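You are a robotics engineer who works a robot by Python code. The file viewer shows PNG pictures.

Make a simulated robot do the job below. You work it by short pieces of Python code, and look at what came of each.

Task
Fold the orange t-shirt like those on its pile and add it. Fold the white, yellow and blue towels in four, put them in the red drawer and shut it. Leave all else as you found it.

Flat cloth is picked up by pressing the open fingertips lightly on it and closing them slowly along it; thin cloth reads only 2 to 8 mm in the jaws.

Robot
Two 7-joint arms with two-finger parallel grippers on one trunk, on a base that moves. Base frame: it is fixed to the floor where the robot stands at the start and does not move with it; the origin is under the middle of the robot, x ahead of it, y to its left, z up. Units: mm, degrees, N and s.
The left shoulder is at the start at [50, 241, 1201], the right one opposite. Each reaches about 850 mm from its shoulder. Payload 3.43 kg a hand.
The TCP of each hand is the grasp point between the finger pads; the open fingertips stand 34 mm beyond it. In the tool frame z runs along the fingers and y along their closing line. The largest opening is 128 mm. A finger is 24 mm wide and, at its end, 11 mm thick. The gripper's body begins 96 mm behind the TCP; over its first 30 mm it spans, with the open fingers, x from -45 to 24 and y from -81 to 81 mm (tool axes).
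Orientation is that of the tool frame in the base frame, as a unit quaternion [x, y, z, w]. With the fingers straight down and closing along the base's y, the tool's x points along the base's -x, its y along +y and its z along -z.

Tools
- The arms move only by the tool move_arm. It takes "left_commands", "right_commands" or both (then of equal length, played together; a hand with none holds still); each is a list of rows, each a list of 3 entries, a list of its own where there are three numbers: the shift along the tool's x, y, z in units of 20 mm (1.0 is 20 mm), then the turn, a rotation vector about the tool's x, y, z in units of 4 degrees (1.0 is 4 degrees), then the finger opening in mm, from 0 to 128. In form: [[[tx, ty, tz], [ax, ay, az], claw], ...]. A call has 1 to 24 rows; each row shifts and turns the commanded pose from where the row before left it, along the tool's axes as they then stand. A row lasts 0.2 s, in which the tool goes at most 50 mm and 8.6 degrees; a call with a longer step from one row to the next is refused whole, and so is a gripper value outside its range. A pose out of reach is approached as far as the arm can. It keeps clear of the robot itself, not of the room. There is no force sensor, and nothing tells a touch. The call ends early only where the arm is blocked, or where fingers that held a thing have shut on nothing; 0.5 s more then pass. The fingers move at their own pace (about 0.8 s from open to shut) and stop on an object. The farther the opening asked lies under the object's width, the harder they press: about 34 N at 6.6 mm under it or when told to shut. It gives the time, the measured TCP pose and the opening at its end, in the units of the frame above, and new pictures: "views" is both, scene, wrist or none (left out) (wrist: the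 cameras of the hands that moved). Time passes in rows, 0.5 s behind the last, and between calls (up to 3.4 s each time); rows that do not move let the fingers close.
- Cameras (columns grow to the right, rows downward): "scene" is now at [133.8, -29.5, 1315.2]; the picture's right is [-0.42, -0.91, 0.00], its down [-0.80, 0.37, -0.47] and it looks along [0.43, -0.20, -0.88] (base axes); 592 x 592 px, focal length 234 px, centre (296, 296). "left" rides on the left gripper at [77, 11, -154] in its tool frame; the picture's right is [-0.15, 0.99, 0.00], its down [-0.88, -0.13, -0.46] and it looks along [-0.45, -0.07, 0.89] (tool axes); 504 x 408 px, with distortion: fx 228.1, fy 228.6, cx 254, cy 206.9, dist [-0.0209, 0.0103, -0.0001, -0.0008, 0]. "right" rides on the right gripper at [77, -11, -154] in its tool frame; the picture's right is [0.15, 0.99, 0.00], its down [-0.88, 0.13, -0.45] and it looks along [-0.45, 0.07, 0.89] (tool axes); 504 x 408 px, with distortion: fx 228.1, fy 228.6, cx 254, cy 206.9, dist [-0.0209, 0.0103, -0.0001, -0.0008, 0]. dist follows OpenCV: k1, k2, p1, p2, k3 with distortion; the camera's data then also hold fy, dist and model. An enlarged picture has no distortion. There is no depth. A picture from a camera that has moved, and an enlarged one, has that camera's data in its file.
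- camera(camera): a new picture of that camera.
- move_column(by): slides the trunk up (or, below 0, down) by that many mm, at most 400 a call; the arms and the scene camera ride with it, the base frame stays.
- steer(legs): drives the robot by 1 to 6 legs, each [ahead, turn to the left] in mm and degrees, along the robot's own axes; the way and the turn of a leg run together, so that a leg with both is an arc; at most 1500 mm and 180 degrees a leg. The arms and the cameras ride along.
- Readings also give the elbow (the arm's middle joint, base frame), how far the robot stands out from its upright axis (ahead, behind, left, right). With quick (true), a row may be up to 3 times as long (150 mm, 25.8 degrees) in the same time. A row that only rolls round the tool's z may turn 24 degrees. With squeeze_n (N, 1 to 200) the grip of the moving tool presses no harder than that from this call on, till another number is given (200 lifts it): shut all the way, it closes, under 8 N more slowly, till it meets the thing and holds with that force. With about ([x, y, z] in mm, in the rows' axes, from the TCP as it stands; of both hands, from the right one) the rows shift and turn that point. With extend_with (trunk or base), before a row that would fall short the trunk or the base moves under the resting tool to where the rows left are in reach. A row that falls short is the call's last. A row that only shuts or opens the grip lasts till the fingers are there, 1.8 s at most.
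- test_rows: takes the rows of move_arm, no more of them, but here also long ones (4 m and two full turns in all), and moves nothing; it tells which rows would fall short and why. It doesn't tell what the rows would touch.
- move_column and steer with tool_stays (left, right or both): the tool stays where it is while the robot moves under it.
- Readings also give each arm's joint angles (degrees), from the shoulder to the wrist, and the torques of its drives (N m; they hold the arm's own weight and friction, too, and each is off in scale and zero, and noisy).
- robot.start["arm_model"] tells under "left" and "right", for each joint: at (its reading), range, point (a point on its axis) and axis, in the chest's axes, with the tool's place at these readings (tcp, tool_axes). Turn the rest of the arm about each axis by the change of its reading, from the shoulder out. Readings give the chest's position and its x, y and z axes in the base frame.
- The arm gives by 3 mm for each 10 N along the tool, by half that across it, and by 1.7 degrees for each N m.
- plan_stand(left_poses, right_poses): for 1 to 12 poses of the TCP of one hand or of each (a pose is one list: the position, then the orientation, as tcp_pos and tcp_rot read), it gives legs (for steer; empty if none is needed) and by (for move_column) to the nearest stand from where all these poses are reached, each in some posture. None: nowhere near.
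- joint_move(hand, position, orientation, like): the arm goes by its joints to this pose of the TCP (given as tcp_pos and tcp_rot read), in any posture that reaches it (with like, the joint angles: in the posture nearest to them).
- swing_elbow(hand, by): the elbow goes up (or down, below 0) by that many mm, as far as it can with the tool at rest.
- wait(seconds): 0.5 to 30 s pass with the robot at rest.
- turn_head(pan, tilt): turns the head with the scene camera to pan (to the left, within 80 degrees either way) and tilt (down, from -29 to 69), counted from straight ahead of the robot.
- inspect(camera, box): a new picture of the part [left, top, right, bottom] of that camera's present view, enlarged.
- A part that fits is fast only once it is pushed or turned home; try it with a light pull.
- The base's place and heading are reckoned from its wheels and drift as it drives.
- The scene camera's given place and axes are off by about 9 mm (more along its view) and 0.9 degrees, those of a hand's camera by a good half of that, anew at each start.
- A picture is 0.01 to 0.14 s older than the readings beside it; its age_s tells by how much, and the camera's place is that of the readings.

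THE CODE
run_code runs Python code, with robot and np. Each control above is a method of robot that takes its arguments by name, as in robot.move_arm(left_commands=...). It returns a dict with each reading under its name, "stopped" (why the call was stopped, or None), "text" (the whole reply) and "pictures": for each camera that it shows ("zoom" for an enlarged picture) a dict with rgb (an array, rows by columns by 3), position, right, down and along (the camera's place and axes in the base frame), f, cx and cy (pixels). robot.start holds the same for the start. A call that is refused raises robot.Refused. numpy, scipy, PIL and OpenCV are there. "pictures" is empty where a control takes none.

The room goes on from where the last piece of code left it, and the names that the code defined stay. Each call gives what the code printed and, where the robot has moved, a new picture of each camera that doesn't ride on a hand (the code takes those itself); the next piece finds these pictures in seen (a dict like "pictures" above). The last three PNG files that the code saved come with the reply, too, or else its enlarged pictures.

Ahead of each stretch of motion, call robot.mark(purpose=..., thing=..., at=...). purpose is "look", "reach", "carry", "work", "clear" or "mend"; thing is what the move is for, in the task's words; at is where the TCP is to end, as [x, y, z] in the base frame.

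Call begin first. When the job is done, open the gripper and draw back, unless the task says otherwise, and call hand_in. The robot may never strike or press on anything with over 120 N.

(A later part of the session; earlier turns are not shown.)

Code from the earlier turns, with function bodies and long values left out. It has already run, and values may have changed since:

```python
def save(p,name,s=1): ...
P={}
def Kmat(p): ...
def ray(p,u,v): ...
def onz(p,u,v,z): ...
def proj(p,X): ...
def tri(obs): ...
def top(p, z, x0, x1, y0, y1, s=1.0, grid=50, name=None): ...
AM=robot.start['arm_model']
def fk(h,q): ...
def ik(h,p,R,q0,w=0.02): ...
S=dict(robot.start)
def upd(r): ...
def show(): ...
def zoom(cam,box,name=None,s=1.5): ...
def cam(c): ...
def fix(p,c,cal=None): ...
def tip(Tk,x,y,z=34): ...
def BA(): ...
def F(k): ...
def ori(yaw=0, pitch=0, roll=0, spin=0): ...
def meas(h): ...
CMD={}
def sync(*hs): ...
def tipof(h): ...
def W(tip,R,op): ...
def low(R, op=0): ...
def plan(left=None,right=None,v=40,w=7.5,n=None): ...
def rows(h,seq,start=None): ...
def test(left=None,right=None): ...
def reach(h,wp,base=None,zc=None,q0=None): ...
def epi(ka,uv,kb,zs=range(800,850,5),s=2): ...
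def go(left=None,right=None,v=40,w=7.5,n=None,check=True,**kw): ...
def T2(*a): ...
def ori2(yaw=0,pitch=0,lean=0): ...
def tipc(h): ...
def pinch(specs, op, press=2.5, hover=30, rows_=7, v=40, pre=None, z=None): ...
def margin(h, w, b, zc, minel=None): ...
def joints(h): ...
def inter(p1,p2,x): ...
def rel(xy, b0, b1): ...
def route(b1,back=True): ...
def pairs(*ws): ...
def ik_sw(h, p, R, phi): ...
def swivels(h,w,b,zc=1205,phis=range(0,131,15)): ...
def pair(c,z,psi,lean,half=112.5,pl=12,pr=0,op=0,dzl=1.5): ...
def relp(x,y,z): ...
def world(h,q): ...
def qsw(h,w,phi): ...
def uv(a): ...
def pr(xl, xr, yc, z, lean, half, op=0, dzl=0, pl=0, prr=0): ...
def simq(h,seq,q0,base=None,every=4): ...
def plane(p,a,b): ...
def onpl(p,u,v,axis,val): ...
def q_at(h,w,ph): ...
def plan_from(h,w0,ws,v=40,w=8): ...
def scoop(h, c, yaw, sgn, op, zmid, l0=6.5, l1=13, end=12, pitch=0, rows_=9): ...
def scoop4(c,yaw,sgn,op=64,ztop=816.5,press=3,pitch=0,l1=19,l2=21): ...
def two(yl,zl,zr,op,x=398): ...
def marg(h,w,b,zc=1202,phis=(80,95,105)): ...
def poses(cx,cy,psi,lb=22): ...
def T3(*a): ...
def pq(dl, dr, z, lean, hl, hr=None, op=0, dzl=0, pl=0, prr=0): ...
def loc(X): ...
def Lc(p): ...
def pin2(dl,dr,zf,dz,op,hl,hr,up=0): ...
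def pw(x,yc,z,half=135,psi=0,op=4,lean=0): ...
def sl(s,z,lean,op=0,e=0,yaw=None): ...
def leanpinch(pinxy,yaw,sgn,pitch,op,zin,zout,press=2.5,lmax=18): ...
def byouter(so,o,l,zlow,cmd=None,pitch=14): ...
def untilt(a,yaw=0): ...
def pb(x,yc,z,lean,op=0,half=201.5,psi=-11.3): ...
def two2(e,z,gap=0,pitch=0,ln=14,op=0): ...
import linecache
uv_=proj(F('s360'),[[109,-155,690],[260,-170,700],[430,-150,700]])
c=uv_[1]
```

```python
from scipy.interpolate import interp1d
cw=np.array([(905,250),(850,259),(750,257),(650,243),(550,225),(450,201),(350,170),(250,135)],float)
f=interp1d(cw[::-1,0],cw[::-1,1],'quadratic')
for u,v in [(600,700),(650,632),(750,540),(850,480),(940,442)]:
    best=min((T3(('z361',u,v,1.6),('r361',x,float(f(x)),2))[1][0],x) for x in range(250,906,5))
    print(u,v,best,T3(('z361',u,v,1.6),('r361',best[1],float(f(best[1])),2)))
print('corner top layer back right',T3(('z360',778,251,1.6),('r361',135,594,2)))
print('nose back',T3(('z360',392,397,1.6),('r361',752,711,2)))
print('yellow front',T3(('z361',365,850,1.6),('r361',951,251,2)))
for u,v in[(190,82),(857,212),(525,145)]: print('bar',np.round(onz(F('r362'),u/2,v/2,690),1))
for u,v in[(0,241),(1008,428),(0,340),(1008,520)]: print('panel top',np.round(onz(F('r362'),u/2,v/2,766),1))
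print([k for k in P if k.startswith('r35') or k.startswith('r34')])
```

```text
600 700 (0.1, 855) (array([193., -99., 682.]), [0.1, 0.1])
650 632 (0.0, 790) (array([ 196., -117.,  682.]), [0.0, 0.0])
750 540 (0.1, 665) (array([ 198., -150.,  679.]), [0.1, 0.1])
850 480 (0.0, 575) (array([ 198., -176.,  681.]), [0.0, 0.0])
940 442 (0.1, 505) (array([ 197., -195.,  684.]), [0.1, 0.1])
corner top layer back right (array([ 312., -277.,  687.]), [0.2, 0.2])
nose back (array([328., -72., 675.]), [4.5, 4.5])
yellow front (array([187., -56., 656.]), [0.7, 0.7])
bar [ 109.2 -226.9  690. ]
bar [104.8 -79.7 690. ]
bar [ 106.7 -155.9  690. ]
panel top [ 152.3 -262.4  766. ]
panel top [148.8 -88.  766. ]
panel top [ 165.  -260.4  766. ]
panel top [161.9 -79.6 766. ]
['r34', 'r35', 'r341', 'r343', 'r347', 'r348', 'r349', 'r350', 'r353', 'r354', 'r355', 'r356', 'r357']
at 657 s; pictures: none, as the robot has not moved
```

```python
bar2=np.array([106.9,-155.9,690.]);ang=1.2;ax=np.array([*uv(ang),0]);RD=ori2(-90+ang,0,36);dD=RD.apply([0,0,1]);H1=bar2+dD*15
print(H1,dD)
Ra=[W((170,-205,812),ori2(-35,0,14),48),W((85,-168,795),ori2(-72,0,28),38),W(bar2-dD*55,RD,32)]
Rb_=[W(H1,RD,32),W(H1+ax*305,RD,0),W(H1+ax*305-dD*50,RD,32),W((335,-120,800),ori2(-80,0,30),50)]
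seq=plan(None,Ra+Rb_,40,8)['right'];simq('right',seq,S['right_joint angles'],every=2)
print(AM['right']['range'])
print(robot.test_rows(right_commands=rows('right',Ra+Rb_))['text'])
```

```text
[ 115.7 -155.7  677.9] [ 0.6  0.  -0.8]
1 [ 225. -229.  796.] e0 [  75.  104. -107.   85.  105.  -63.  -30.] m40 j3 [  26.  -84. 1214.]
3 [ 188. -213.  807.] e0 [  73.  111. -107.   87.  112.  -62.  -25.] m35 j2 [  -4.  -64. 1227.]
5 [ 153. -198.  809.] e0 [  70.  117. -110.   87.  123.  -58.  -23.] m29 j2 [ -28.  -43. 1242.]
7 [ 119. -183.  802.] e0 [  74.  124. -118.   86.  132.  -55.  -24.] m22 j2 [ -56.  -16. 1239.]
9 [  85. -168.  795.] e0 [  80.  131. -125.   84.  140.  -55.  -23.] m15 j2 [ -82.   17. 1228.]
11 [  78. -160.  755.] e0 [  92.  136. -135.   80.  142.  -52.  -24.] m10 j2 [ -97.   42. 1185.]
13 [  95. -156.  706.] e0 [ 104.  139. -142.   76.  138.  -49.  -22.] m4 j3 [ -95.   55. 1133.]
15 [ 154. -155.  678.] e0 [ 113.  138. -147.   78.  129.  -43.  -13.] m0 j3 [ -81.   47. 1102.]
17 [ 230. -153.  678.] e0 [ 122.  140. -147.   86.  109.  -42.    7.] m0 j3 [ -66.   48. 1069.]
19 [ 306. -152.  678.] e0 [ 138.  145. -147.   89.   85.  -50.   23.] m0 j3 [ -30.   59. 1011.]
20 [ 344. -151.  678.] e6 [ 146.  147. -147.   89.   78.  -56.   28.] m0 j2 [ -2.  60. 985.]
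21 [ 383. -150.  678.] e23 [ 153.  147. -147.   86.   74.  -62.   29.] m0 j2 [ 26.  50. 970.]
22 [ 421. -149.  678.] e42 [ 161.  147. -147.   83.   73.  -68.   28.] m0 j2 [ 57.  40. 959.]
23 [ 406. -150.  698.] e23 [ 156.  147. -147.   90.   71.  -65.   34.] m0 j2 [ 35.  47. 966.]
24 [ 391. -150.  718.] e3 [ 151.  147. -147.   96.   69.  -61.   39.] m0 j2 [ 18.  53. 974.]
25 [ 373. -140.  746.] e0 [ 146.  145. -144.  102.   71.  -64.   41.] m2 j2 [ -3.  48. 993.]
27 [ 335. -120.  800.] e0 [ 134.  140. -134.  112.   77.  -71.   42.] m6 j2 [ -37.   39. 1035.]
[[-66.0, 170.0], [-23.0, 147.0], [-147.0, 147.0], [2.0, 144.0], [-164.0, 164.0], [-115.0, 115.0], [-172.0, 172.0]]
right hand would fall short: row 5, 6 (row 5: joint 2, 3 at its end (1 is at the shoulder); short by 97.0 mm and 0.0 degrees; another posture of the arm reaches the last pose; with extend_with the robot looks for a place from which the rows are in reach)
at 657 s; pictures: scene
```

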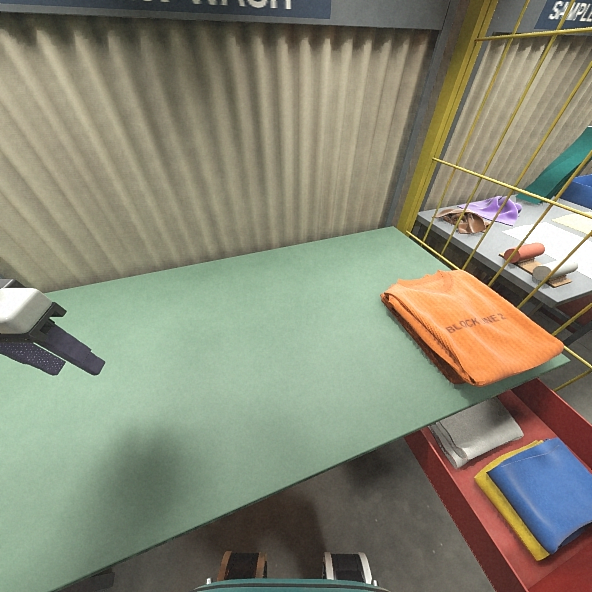

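```python
def pushpose(s,p,op=60,deep=22,gap=0):
    R=ori2(ang,p,0);d=R.apply([0,0,1]);nrm=R.apply([-1,0,0])
    return W(bar2+ax*s-nrm*(18+gap)+d*deep,R,op)
for p0,p1 in[(15,15),(5,18),(18,18)]:
    print('pitch',p0,p1)
    Ra=[W((130,-180,800),ori2(1,p0*.6,2),60),W((75,-160,775),ori2(1,p0,0),60),pushpose(0,p0,gap=14)]
    Rb_=[pushpose(0,p0),pushpose(305,p1),pushpose(270,p1),W((330,-130,830),ori2(1,p1,0),60)]
    seq=plan(None,Ra+Rb_,40,8)['right'];simq('right',seq,S['right_joint angles'],every=3)
    print(robot.test_rows(right_commands=rows('right',Ra+Rb_))['text'])
```

```text
pitch 15 15
2 [ 163. -196.  796.] e0 [  76.  120. -111.  100.  100.  -53.  -47.] m26 j2 [ -43.  -31. 1233.]
5 [  75. -160.  775.] e0 [  84.  139. -123.  100.  106.  -47.  -71.] m7 j2 [-104.   53. 1216.]
8 [  82. -156.  660.] e0 [ 105.  134. -146.   85.  101.  -39.  -75.] m1 j3 [ -82.   30. 1136.]
11 [ 171. -155.  664.] e0 [ 116.  133. -147.   93.   82.  -45.  -53.] m0 j3 [ -65.   21. 1102.]
14 [ 286. -152.  664.] e2 [ 149.  147. -147.   94.   54.  -72.  -47.] m0 j2 [  8.  56. 979.]
15 [ 324. -151.  664.] e20 [ 155.  147. -147.   91.   54.  -76.  -48.] m0 j2 [ 33.  48. 967.]
16 [ 362. -151.  664.] e39 [ 161.  147. -147.   88.   55.  -80.  -50.] m0 j2 [ 58.  40. 959.]
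17 [ 400. -150.  664.] e60 [ 168.  147. -147.   83.   55.  -83.  -53.] m0 j2 [ 86.  31. 953.]
18 [ 365. -150.  664.] e41 [ 162.  147. -147.   88.   55.  -80.  -50.] m0 j2 [ 61.  39. 958.]
19 [ 358. -146.  697.] e22 [ 159.  147. -147.   96.   52.  -82.  -43.] m0 j3 [ 49.  43. 962.]
20 [ 351. -142.  730.] e4 [ 158.  147. -147.  103.   49.  -87.  -38.] m0 j3 [ 46.  44. 963.]
23 [ 330. -130.  830.] e0 [ 156.  144. -136.  118.   56. -102.  -31.] m3 j2 [ 33.  31. 979.]
right hand would fall short: row 5, 6, 7 (row 5: joint 2, 3 at its end (1 is at the shoulder); short by 121.0 mm and 0.0 degrees; another posture of the arm reaches the last pose; with extend_with the robot looks for a place from which the rows are in reach)
pitch 5 18
2 [ 163. -196.  796.] e0 [  73.  118. -109.  101.   97.  -55.  -41.] m29 j2 [ -30.  -42. 1237.]
5 [  75. -160.  775.] e0 [  72.  131. -120.  105.   98.  -42.  -53.] m16 j2 [ -75.   12. 1256.]
8 [  77. -157.  665.] e0 [  81.  113. -147.   91.  105.  -22.  -56.] m0 j3 [ -22.  -51. 1205.]
11 [ 169. -155.  666.] e0 [  78.  104. -142.   95.   97.  -19.  -37.] m5 j3 [  20.  -80. 1202.]
14 [ 285. -152.  665.] e0 [  80.   91. -140.   95.   91.  -17.  -20.] m7 j3 [  82. -107. 1189.]
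17 [ 402. -150.  664.] e0 [  79.   76. -137.   88.   94.  -15.  -11.] m10 j3 [ 160. -120. 1174.]
20 [ 352. -142.  730.] e0 [  84.   97. -129.  104.   83.  -29.  -12.] m18 j3 [  56.  -98. 1195.]
23 [ 330. -130.  830.] e0 [  87.  114. -112.  118.   84.  -50.  -16.] m25 j4 [ -19.  -53. 1204.]
every row is in reach
pitch 18 18
2 [ 163. -196.  796.] e0 [  76.  121. -112.  100.  101.  -52.  -48.] m25 j2 [ -46.  -28. 1232.]
5 [  75. -160.  775.] e0 [  87.  141. -123.   98.  109.  -48.  -76.] m6 j2 [-108.   63. 1205.]
8 [  83. -156.  659.] e0 [ 107.  137. -145.   83.  104.  -41.  -81.] m2 j3 [ -86.   41. 1124.]
11 [ 173. -155.  664.] e0 [ 115.  134. -147.   91.   87.  -43.  -59.] m0 j3 [ -67.   25. 1102.]
14 [ 287. -152.  664.] e0 [ 146.  147. -147.   94.   58.  -68.  -48.] m0 j3 [ -0.  58. 985.]
15 [ 325. -151.  664.] e17 [ 153.  147. -147.   91.   57.  -73.  -49.] m0 j2 [ 26.  50. 970.]
16 [ 363. -151.  664.] e36 [ 160.  147. -147.   88.   57.  -77.  -51.] m0 j2 [ 53.  42. 960.]
17 [ 402. -150.  664.] e56 [ 167.  147. -147.   83.   58.  -80.  -54.] m0 j2 [ 81.  32. 954.]
18 [ 367. -150.  664.] e38 [ 161.  147. -147.   87.   57.  -77.  -51.] m0 j2 [ 55.  41. 960.]
19 [ 359. -146.  697.] e18 [ 157.  147. -147.   97.   54.  -79.  -44.] m0 j2 [ 41.  45. 964.]
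20 [ 352. -142.  730.] e0 [ 156.  147. -147.  104.   51.  -83.  -38.] m0 j2 [ 36.  46. 967.]
23 [ 330. -130.  830.] e0 [ 154.  145. -134.  118.   58.  -99.  -33.] m1 j2 [ 26.  40. 977.]
right hand would fall short: row 5, 6, 7 (row 5: joint 2, 3 at its end (1 is at the shoulder); short by 116.0 mm and 0.0 degrees; another posture of the arm reaches the last pose; with extend_with the robot looks for a place from which the rows are in reach)
at 657 s; pictures: scene
```

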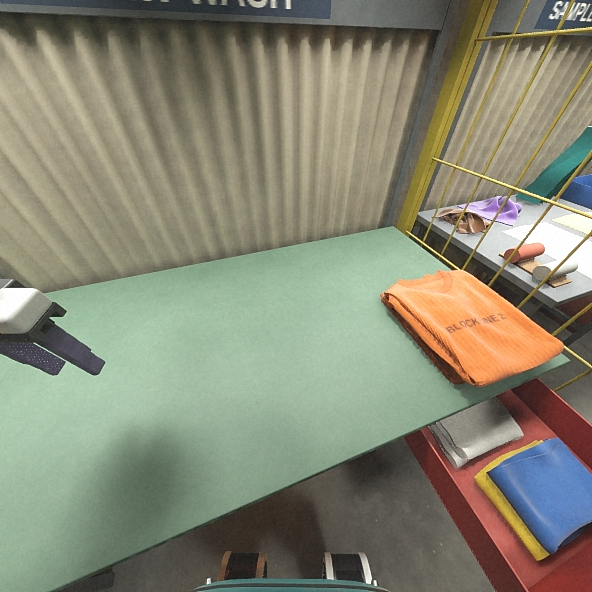

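```python
Ra=[W((135,-182,800),ori2(1,3,2),60),W((80,-160,775),ori2(1.2,3,0),60),pushpose(0,3,gap=13,deep=20)]
robot.mark(purpose='reach',thing='red drawer handle',at=[float(a) for a in Ra[-1][0]])
go(None,Ra,v=[38,32,28])
P['r363']=cam('right');save(P['r363'],'a.png',2);show();print(np.round(tipof('right'),1),np.round(meas('right')[0]-CMD['right'][0],1))
P['r364']=zoom('right',[150,90,360,260],'b.png',2)
```

```text
right tip [  75.6 -155.3  669.6] err [-1.3  1.3  1.2] ang 0.1 open 60.5 elb [-49.0, -25.0, 1187.0] q [90.7, 120.1, -145.9, 93.0, 88.6, -32.8, -46.7]
t 659.9 base [206.0, 438.2, -18.3] chest [203.9, 432.8, 1205.0] out [390.0, 280.0, 610.0, 670.0]
left [656.5, 660.6, 1022.1] [0.157, 0.986, -0.009, 0.049] 56.2 q [102.8, 83.6, -92.6, 126.1, 93.3, -93.1, 42.9] elb [474.0, 920.0, 1216.0]
right [73.9, -155.3, 703.6] [-0.01, 1.0, 0.0, 0.025] 60.5 q [90.7, 120.1, -145.9, 93.0, 88.6, -32.8, -46.7] elb [-49.0, -25.0, 1187.0]
[  75.6 -155.3  669.6] [-1.3  1.3  1.2]
at 660 s; pictures: scene, a.png, b.png
```

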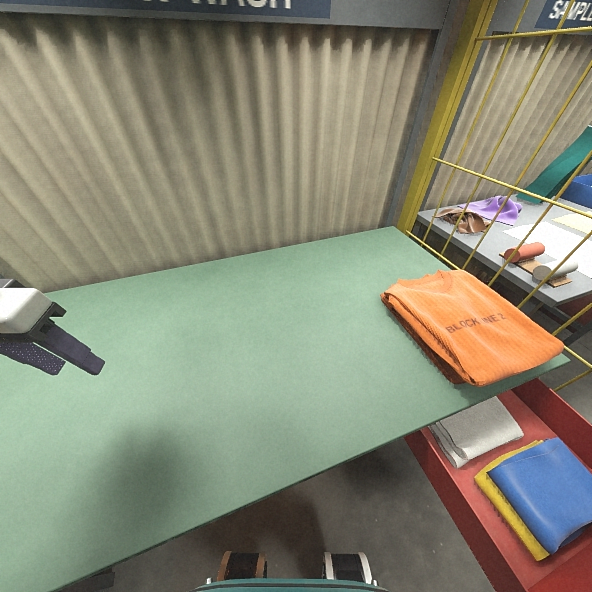

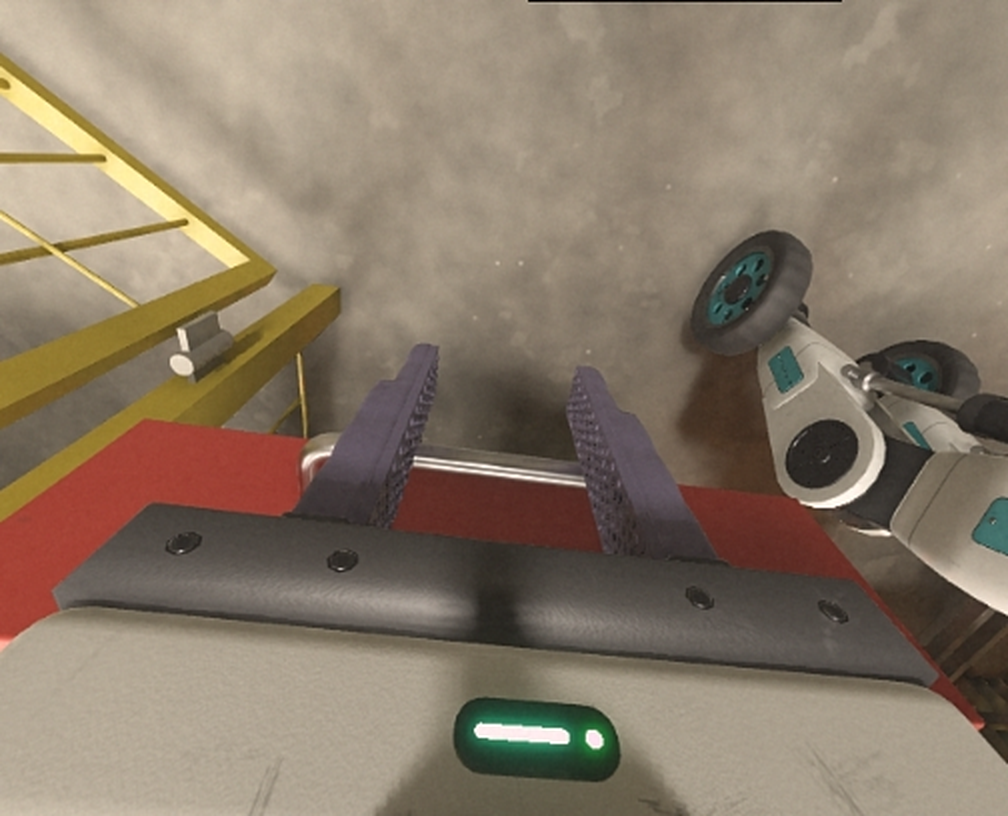

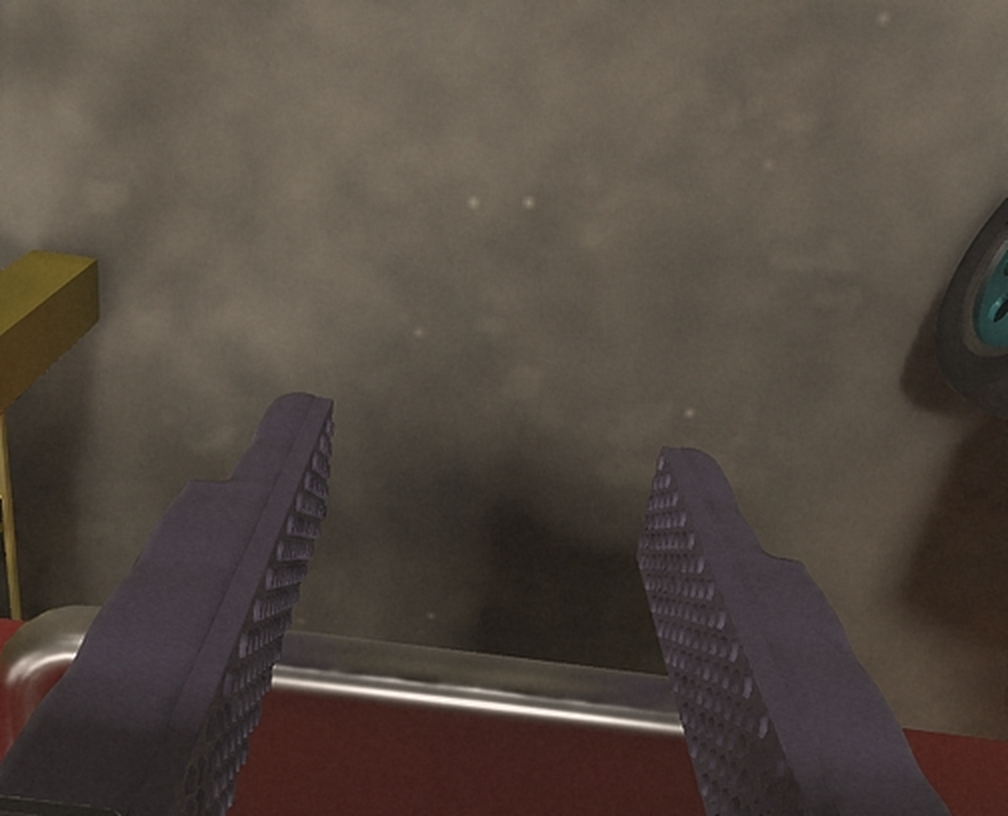

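```python
n1,c1=plane(F('r362'),(300/2,100/2),(750/2,192/2));n2,c2=plane(F('r364'),(300/2,667/2),(670/2,709/2))
for y in(-125,-156,-185): print(y,np.linalg.solve([[n1[0],n1[2]],[n2[0],n2[2]]],[c1-n1[1]*y,c2-n2[1]*y]))
Rp=[pushpose(3,3,deep=20),pushpose(40,4,deep=20),pushpose(250,17,deep=20),pushpose(290,18,deep=20)]
seq=plan(None,Rp+[pushpose(310,18,deep=20)],[8,18,27,14,6],8)['right'];simq('right',seq,S['right_joint angles'],every=3)
print(len(seq),robot.test_rows(right_commands=rows('right',seq))['text'])
print({k:S[k] for k in S if 'torq' in k})
```

```text
-125 [106.4 690.9]
-156 [107.2 691.2]
-185 [107.9 691.4]
2 [ 105. -156.  669.] e0 [  91.  117. -146.   94.   86.  -33.  -41.] m0 j3 [ -36.  -38. 1185.]
5 [ 157. -155.  668.] e0 [  91.  110. -147.   96.   86.  -29.  -33.] m0 j3 [  -7.  -62. 1187.]
8 [ 238. -153.  667.] e0 [  88.   99. -147.   96.   89.  -22.  -24.] m0 j3 [  44.  -93. 1189.]
11 [ 319. -151.  666.] e0 [  87.   87. -147.   94.   92.  -15.  -17.] m0 j3 [ 102. -113. 1187.]
14 [ 372. -150.  665.] e0 [  85.   80. -145.   91.   95.  -13.  -13.] m2 j3 [ 143. -120. 1183.]
17 [ 396. -150.  665.] e0 [  85.   76. -144.   89.   96.  -13.  -12.] m2 j3 [ 162. -121. 1181.]
19 [ 406. -150.  665.] e0 [  84.   75. -144.   88.   97.  -13.  -11.] m3 j3 [ 170. -121. 1180.]
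20 every row is in reach
{'left_joint torques': [5.5, -2.77, 6.7, -1.96, -0.32, 0.44, -0.05], 'right_joint torques': [-2.74, -0.15, 5.43, 0.11, -0.1, 0.13, 0.17]}
at 660 s; pictures: scene
```

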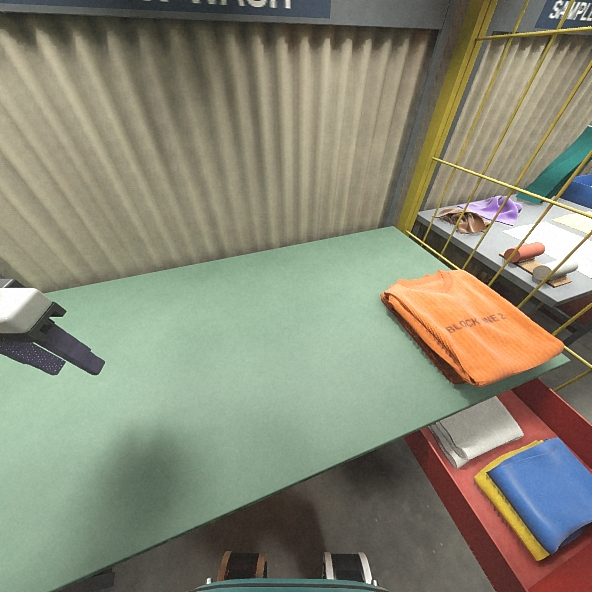

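```python
robot.mark(purpose='work',thing='red drawer, push shut',at=[float(a) for a in pushpose(305,18,deep=20)[0]])
go(None,Rp,v=[8,15,22,12])
P['r365']=cam('right');P['s365']=cam('scene');show();print(np.round(meas('right')[0]-CMD['right'][0],1),S['right_joint torques'])
save(P['r365'],'a.png',2)
P['z365']=zoom('scene',[400,320,560,480],'b.png',1.6)
P['r366']=zoom('right',[150,90,360,260],'c.png',2)
```

```text
right tip [ 383.6 -149.3  665.5] err [-1.9  0.8  0.2] ang 0.8 open 60.5 elb [133.0, -117.0, 1169.0] q [65.6, 80.9, -120.4, 90.2, 88.3, -18.5, -10.2]
t 664.0 base [206.0, 438.3, -18.3] chest [204.0, 433.1, 1205.2] out [390.0, 280.0, 610.0, 600.0]
left [656.5, 660.8, 1021.9] [0.157, 0.986, -0.008, 0.049] 56.2 q [104.5, 83.6, -94.5, 126.2, 93.3, -92.9, 42.9] elb [474.0, 920.0, 1217.0]
right [373.5, -149.5, 698.0] [-0.01, 0.989, 0.001, 0.15] 60.5 q [65.6, 80.9, -120.4, 90.2, 88.3, -18.5, -10.2] elb [133.0, -117.0, 1169.0]
[-1.9  0.8  0.2] [5.44, 6.31, 7.69, -0.33, 0.16, 0.87, 0.19]
at 664 s; pictures: scene, a.png, b.png, c.png
```

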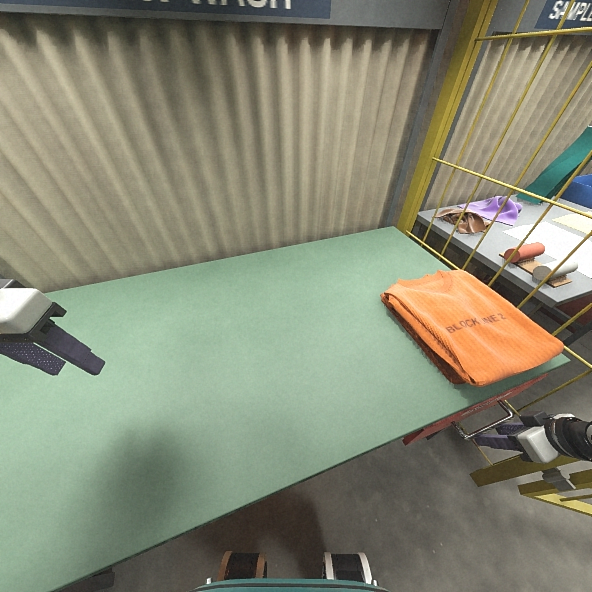

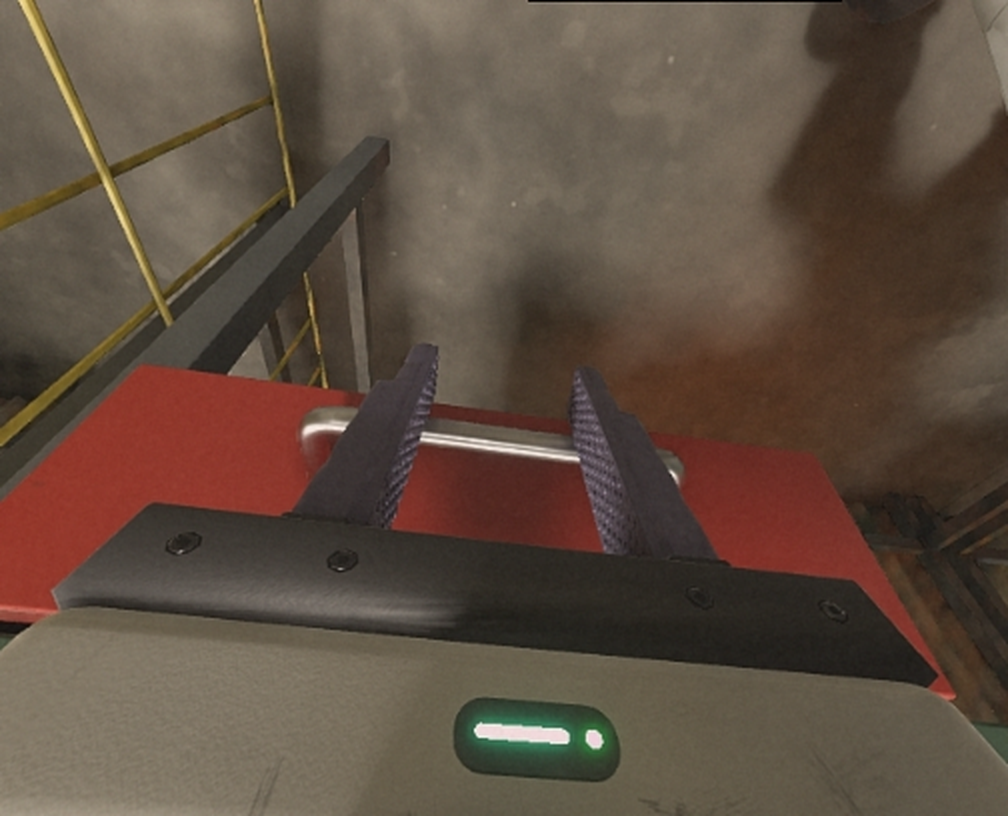

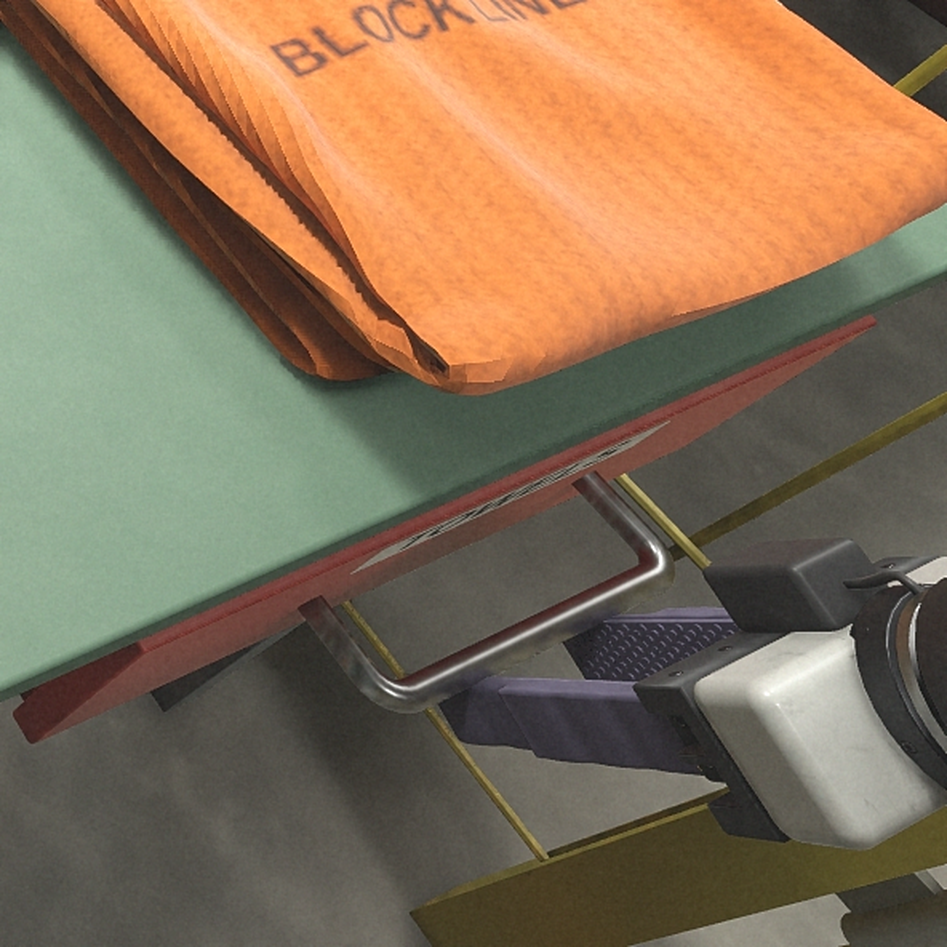

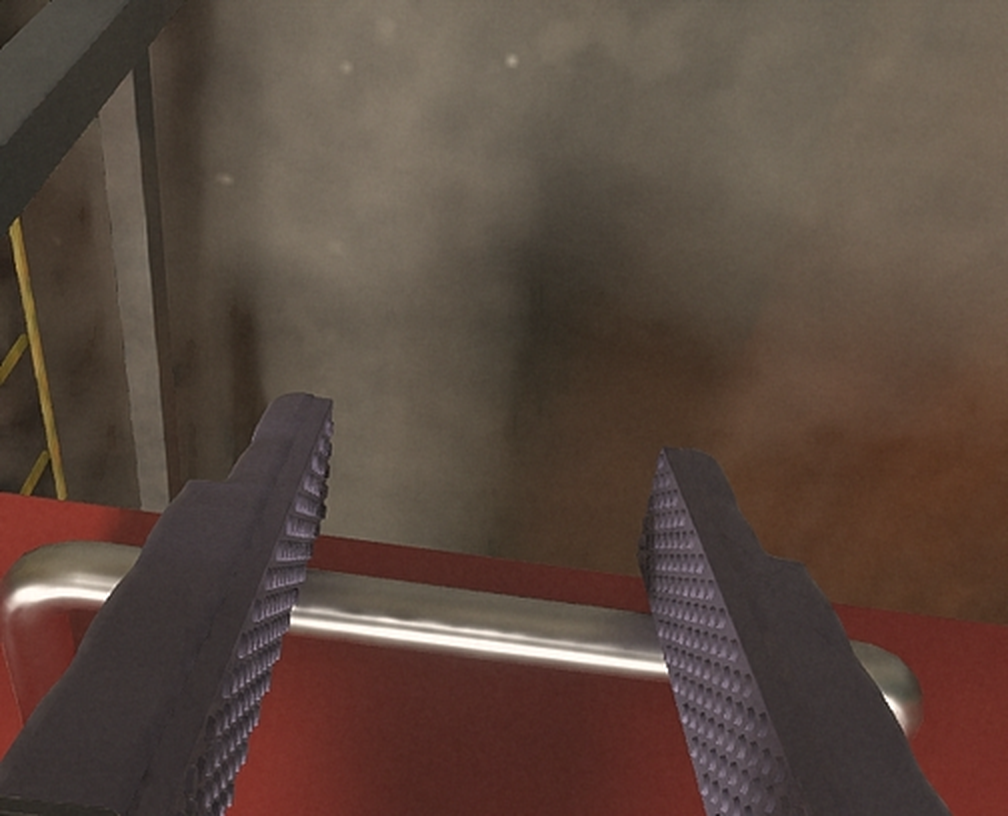

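```python
go(None,[pushpose(302,18,deep=20),pushpose(311,18,deep=20)],v=[6,4.5])
print(np.round(meas('right')[0]-CMD['right'][0],1),S['right_joint torques'])
P['r367']=cam('right');P['z367']=zoom('scene',[400,320,560,480],'b.png',1.6)
P['r368']=zoom('right',[150,90,360,260],'c.png',2)
print(np.round(onz(F('r366'),480/2,628/2,691.2),1),np.round(onz(F('r368'),480/2,628/2,691.2),1))
```

```text
right tip [ 400.6 -149.   665.4] err [-5.8  0.6  0.1] ang 1.0 open 60.5 elb [145.0, -118.0, 1164.0] q [65.9, 78.5, -119.4, 88.6, 88.5, -20.2, -9.3]
[-5.8  0.6  0.1] [6.92, 2.62, 11.27, -0.09, 0.23, 1.79, 0.47]
[ 395.8 -147.9  691.2] [ 412.7 -147.4  691.2]
at 665 s; pictures: scene, b.png, c.png
```

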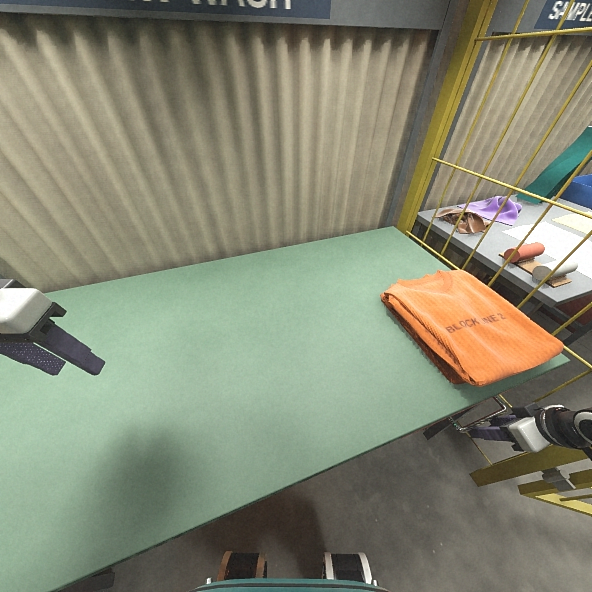

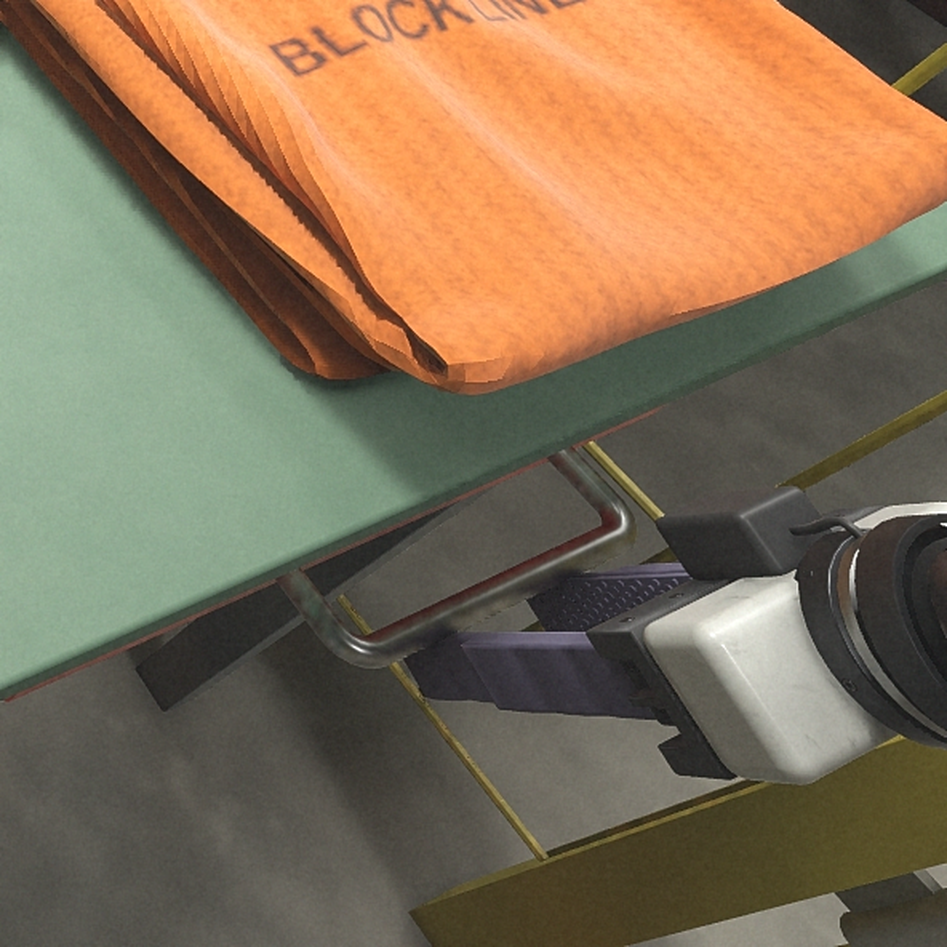

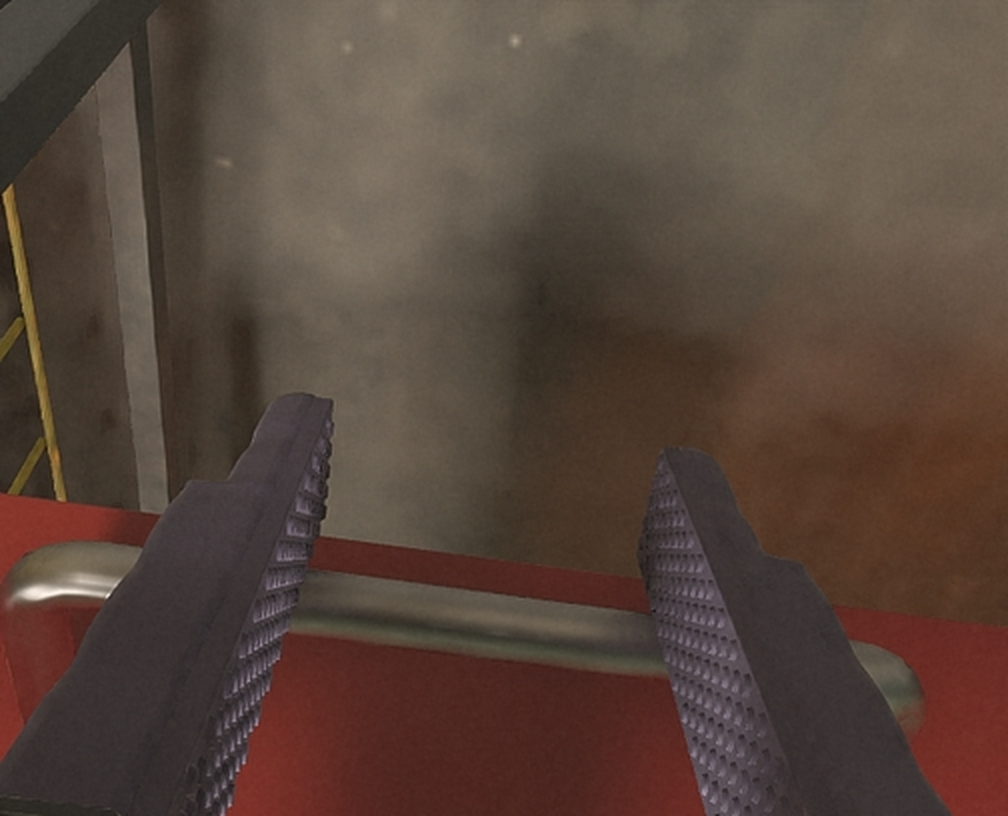

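```python
Rc=[pushpose(280,18,deep=16,op=62),W((315,-145,740),ori2(1.2,16,0),72),W((285,-135,850),ori2(1.2,12,0),80)]
robot.mark(purpose='clear',thing='red drawer handle',at=[float(a) for a in Rc[-1][0]])
go(None,Rc,v=[16,35,35])
P['r369']=cam('right');P['s369']=cam('scene');P['z369']=zoom('scene',[400,320,560,480],'b.png',1.6)
save(P['r369'],'a.png',2)
P['z370']=zoom('scene',[365,230,585,450],'c.png',1.6)
show()
```

```text
right tip [ 284.5 -133.5  851.3] err [-0.4  1.6  1.3] ang 0.3 open 80.3 elb [-28.0, -43.0, 1243.0] q [70.6, 117.7, -96.3, 120.4, 89.8, -53.8, -18.6]
t 667.6 base [206.0, 438.2, -18.3] chest [203.9, 433.0, 1202.7] out [390.0, 280.0, 610.0, 590.0]
left [656.5, 660.7, 1021.9] [0.157, 0.986, -0.008, 0.049] 56.2 q [104.8, 83.5, -94.3, 126.1, 93.6, -93.2, 42.9] elb [474.0, 920.0, 1215.0]
right [277.5, -133.5, 884.6] [-0.011, 0.995, -0.001, 0.104] 80.3 q [70.6, 117.7, -96.3, 120.4, 89.8, -53.8, -18.6] elb [-28.0, -43.0, 1243.0]
at 668 s; pictures: scene, b.png, a.png, c.png
```

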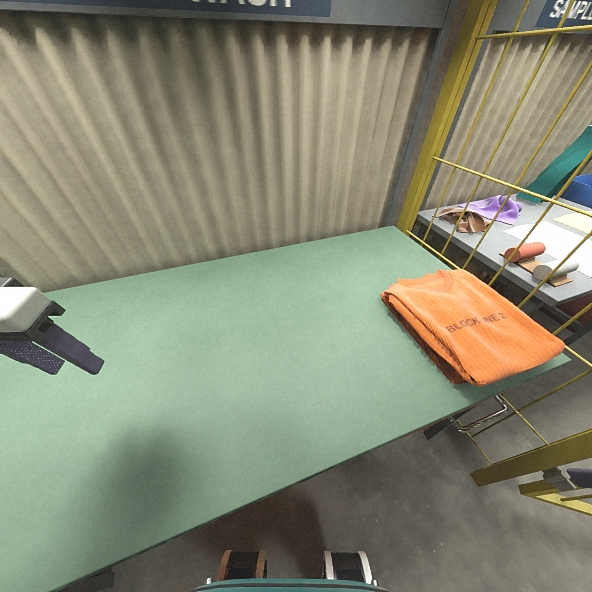

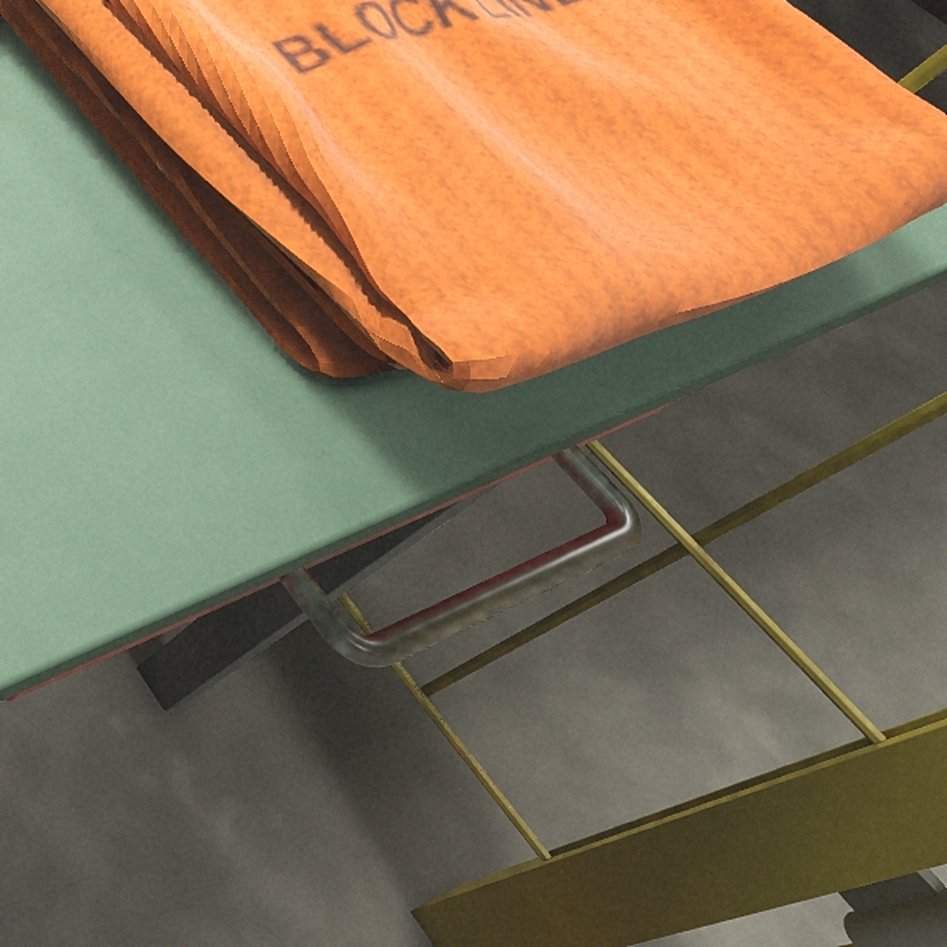

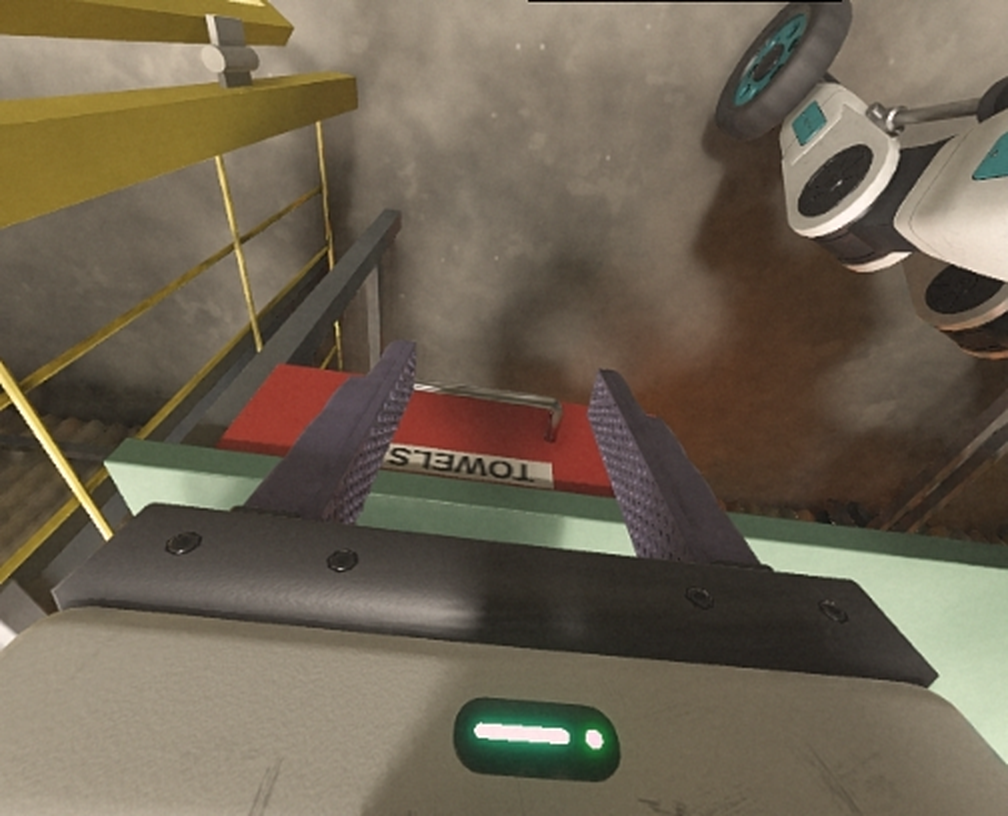

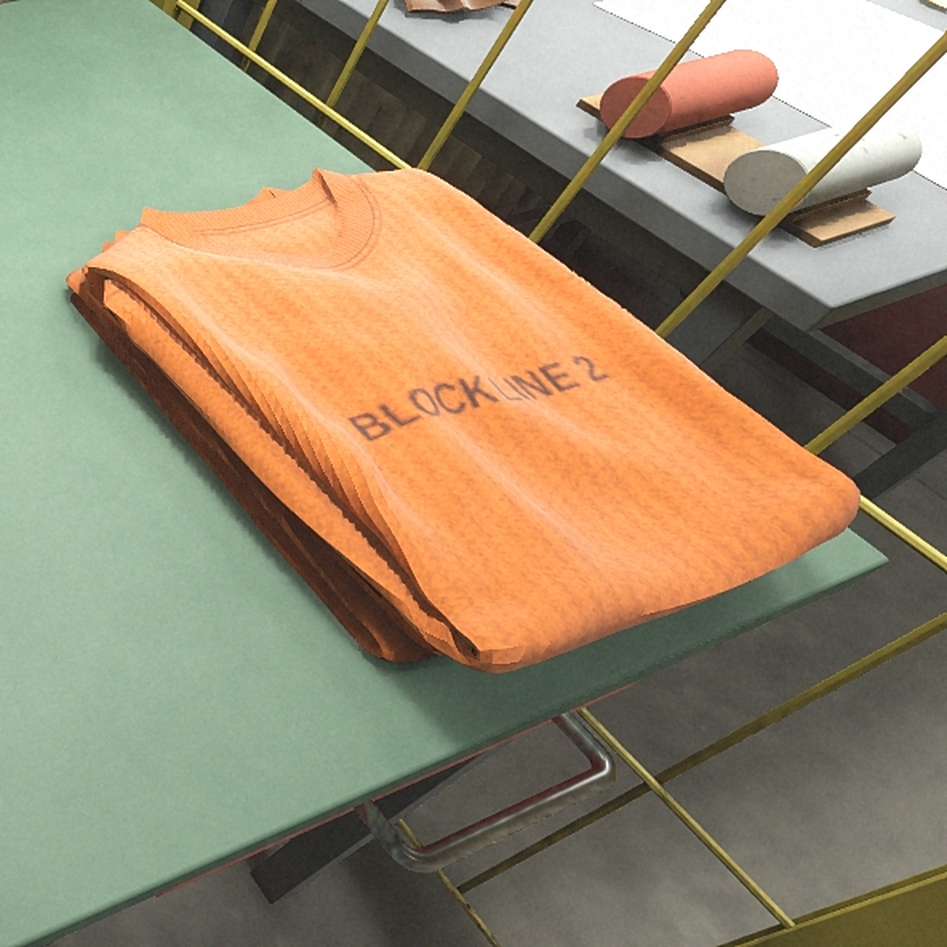

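Request:
hand_in()

```text
Handed in.
```

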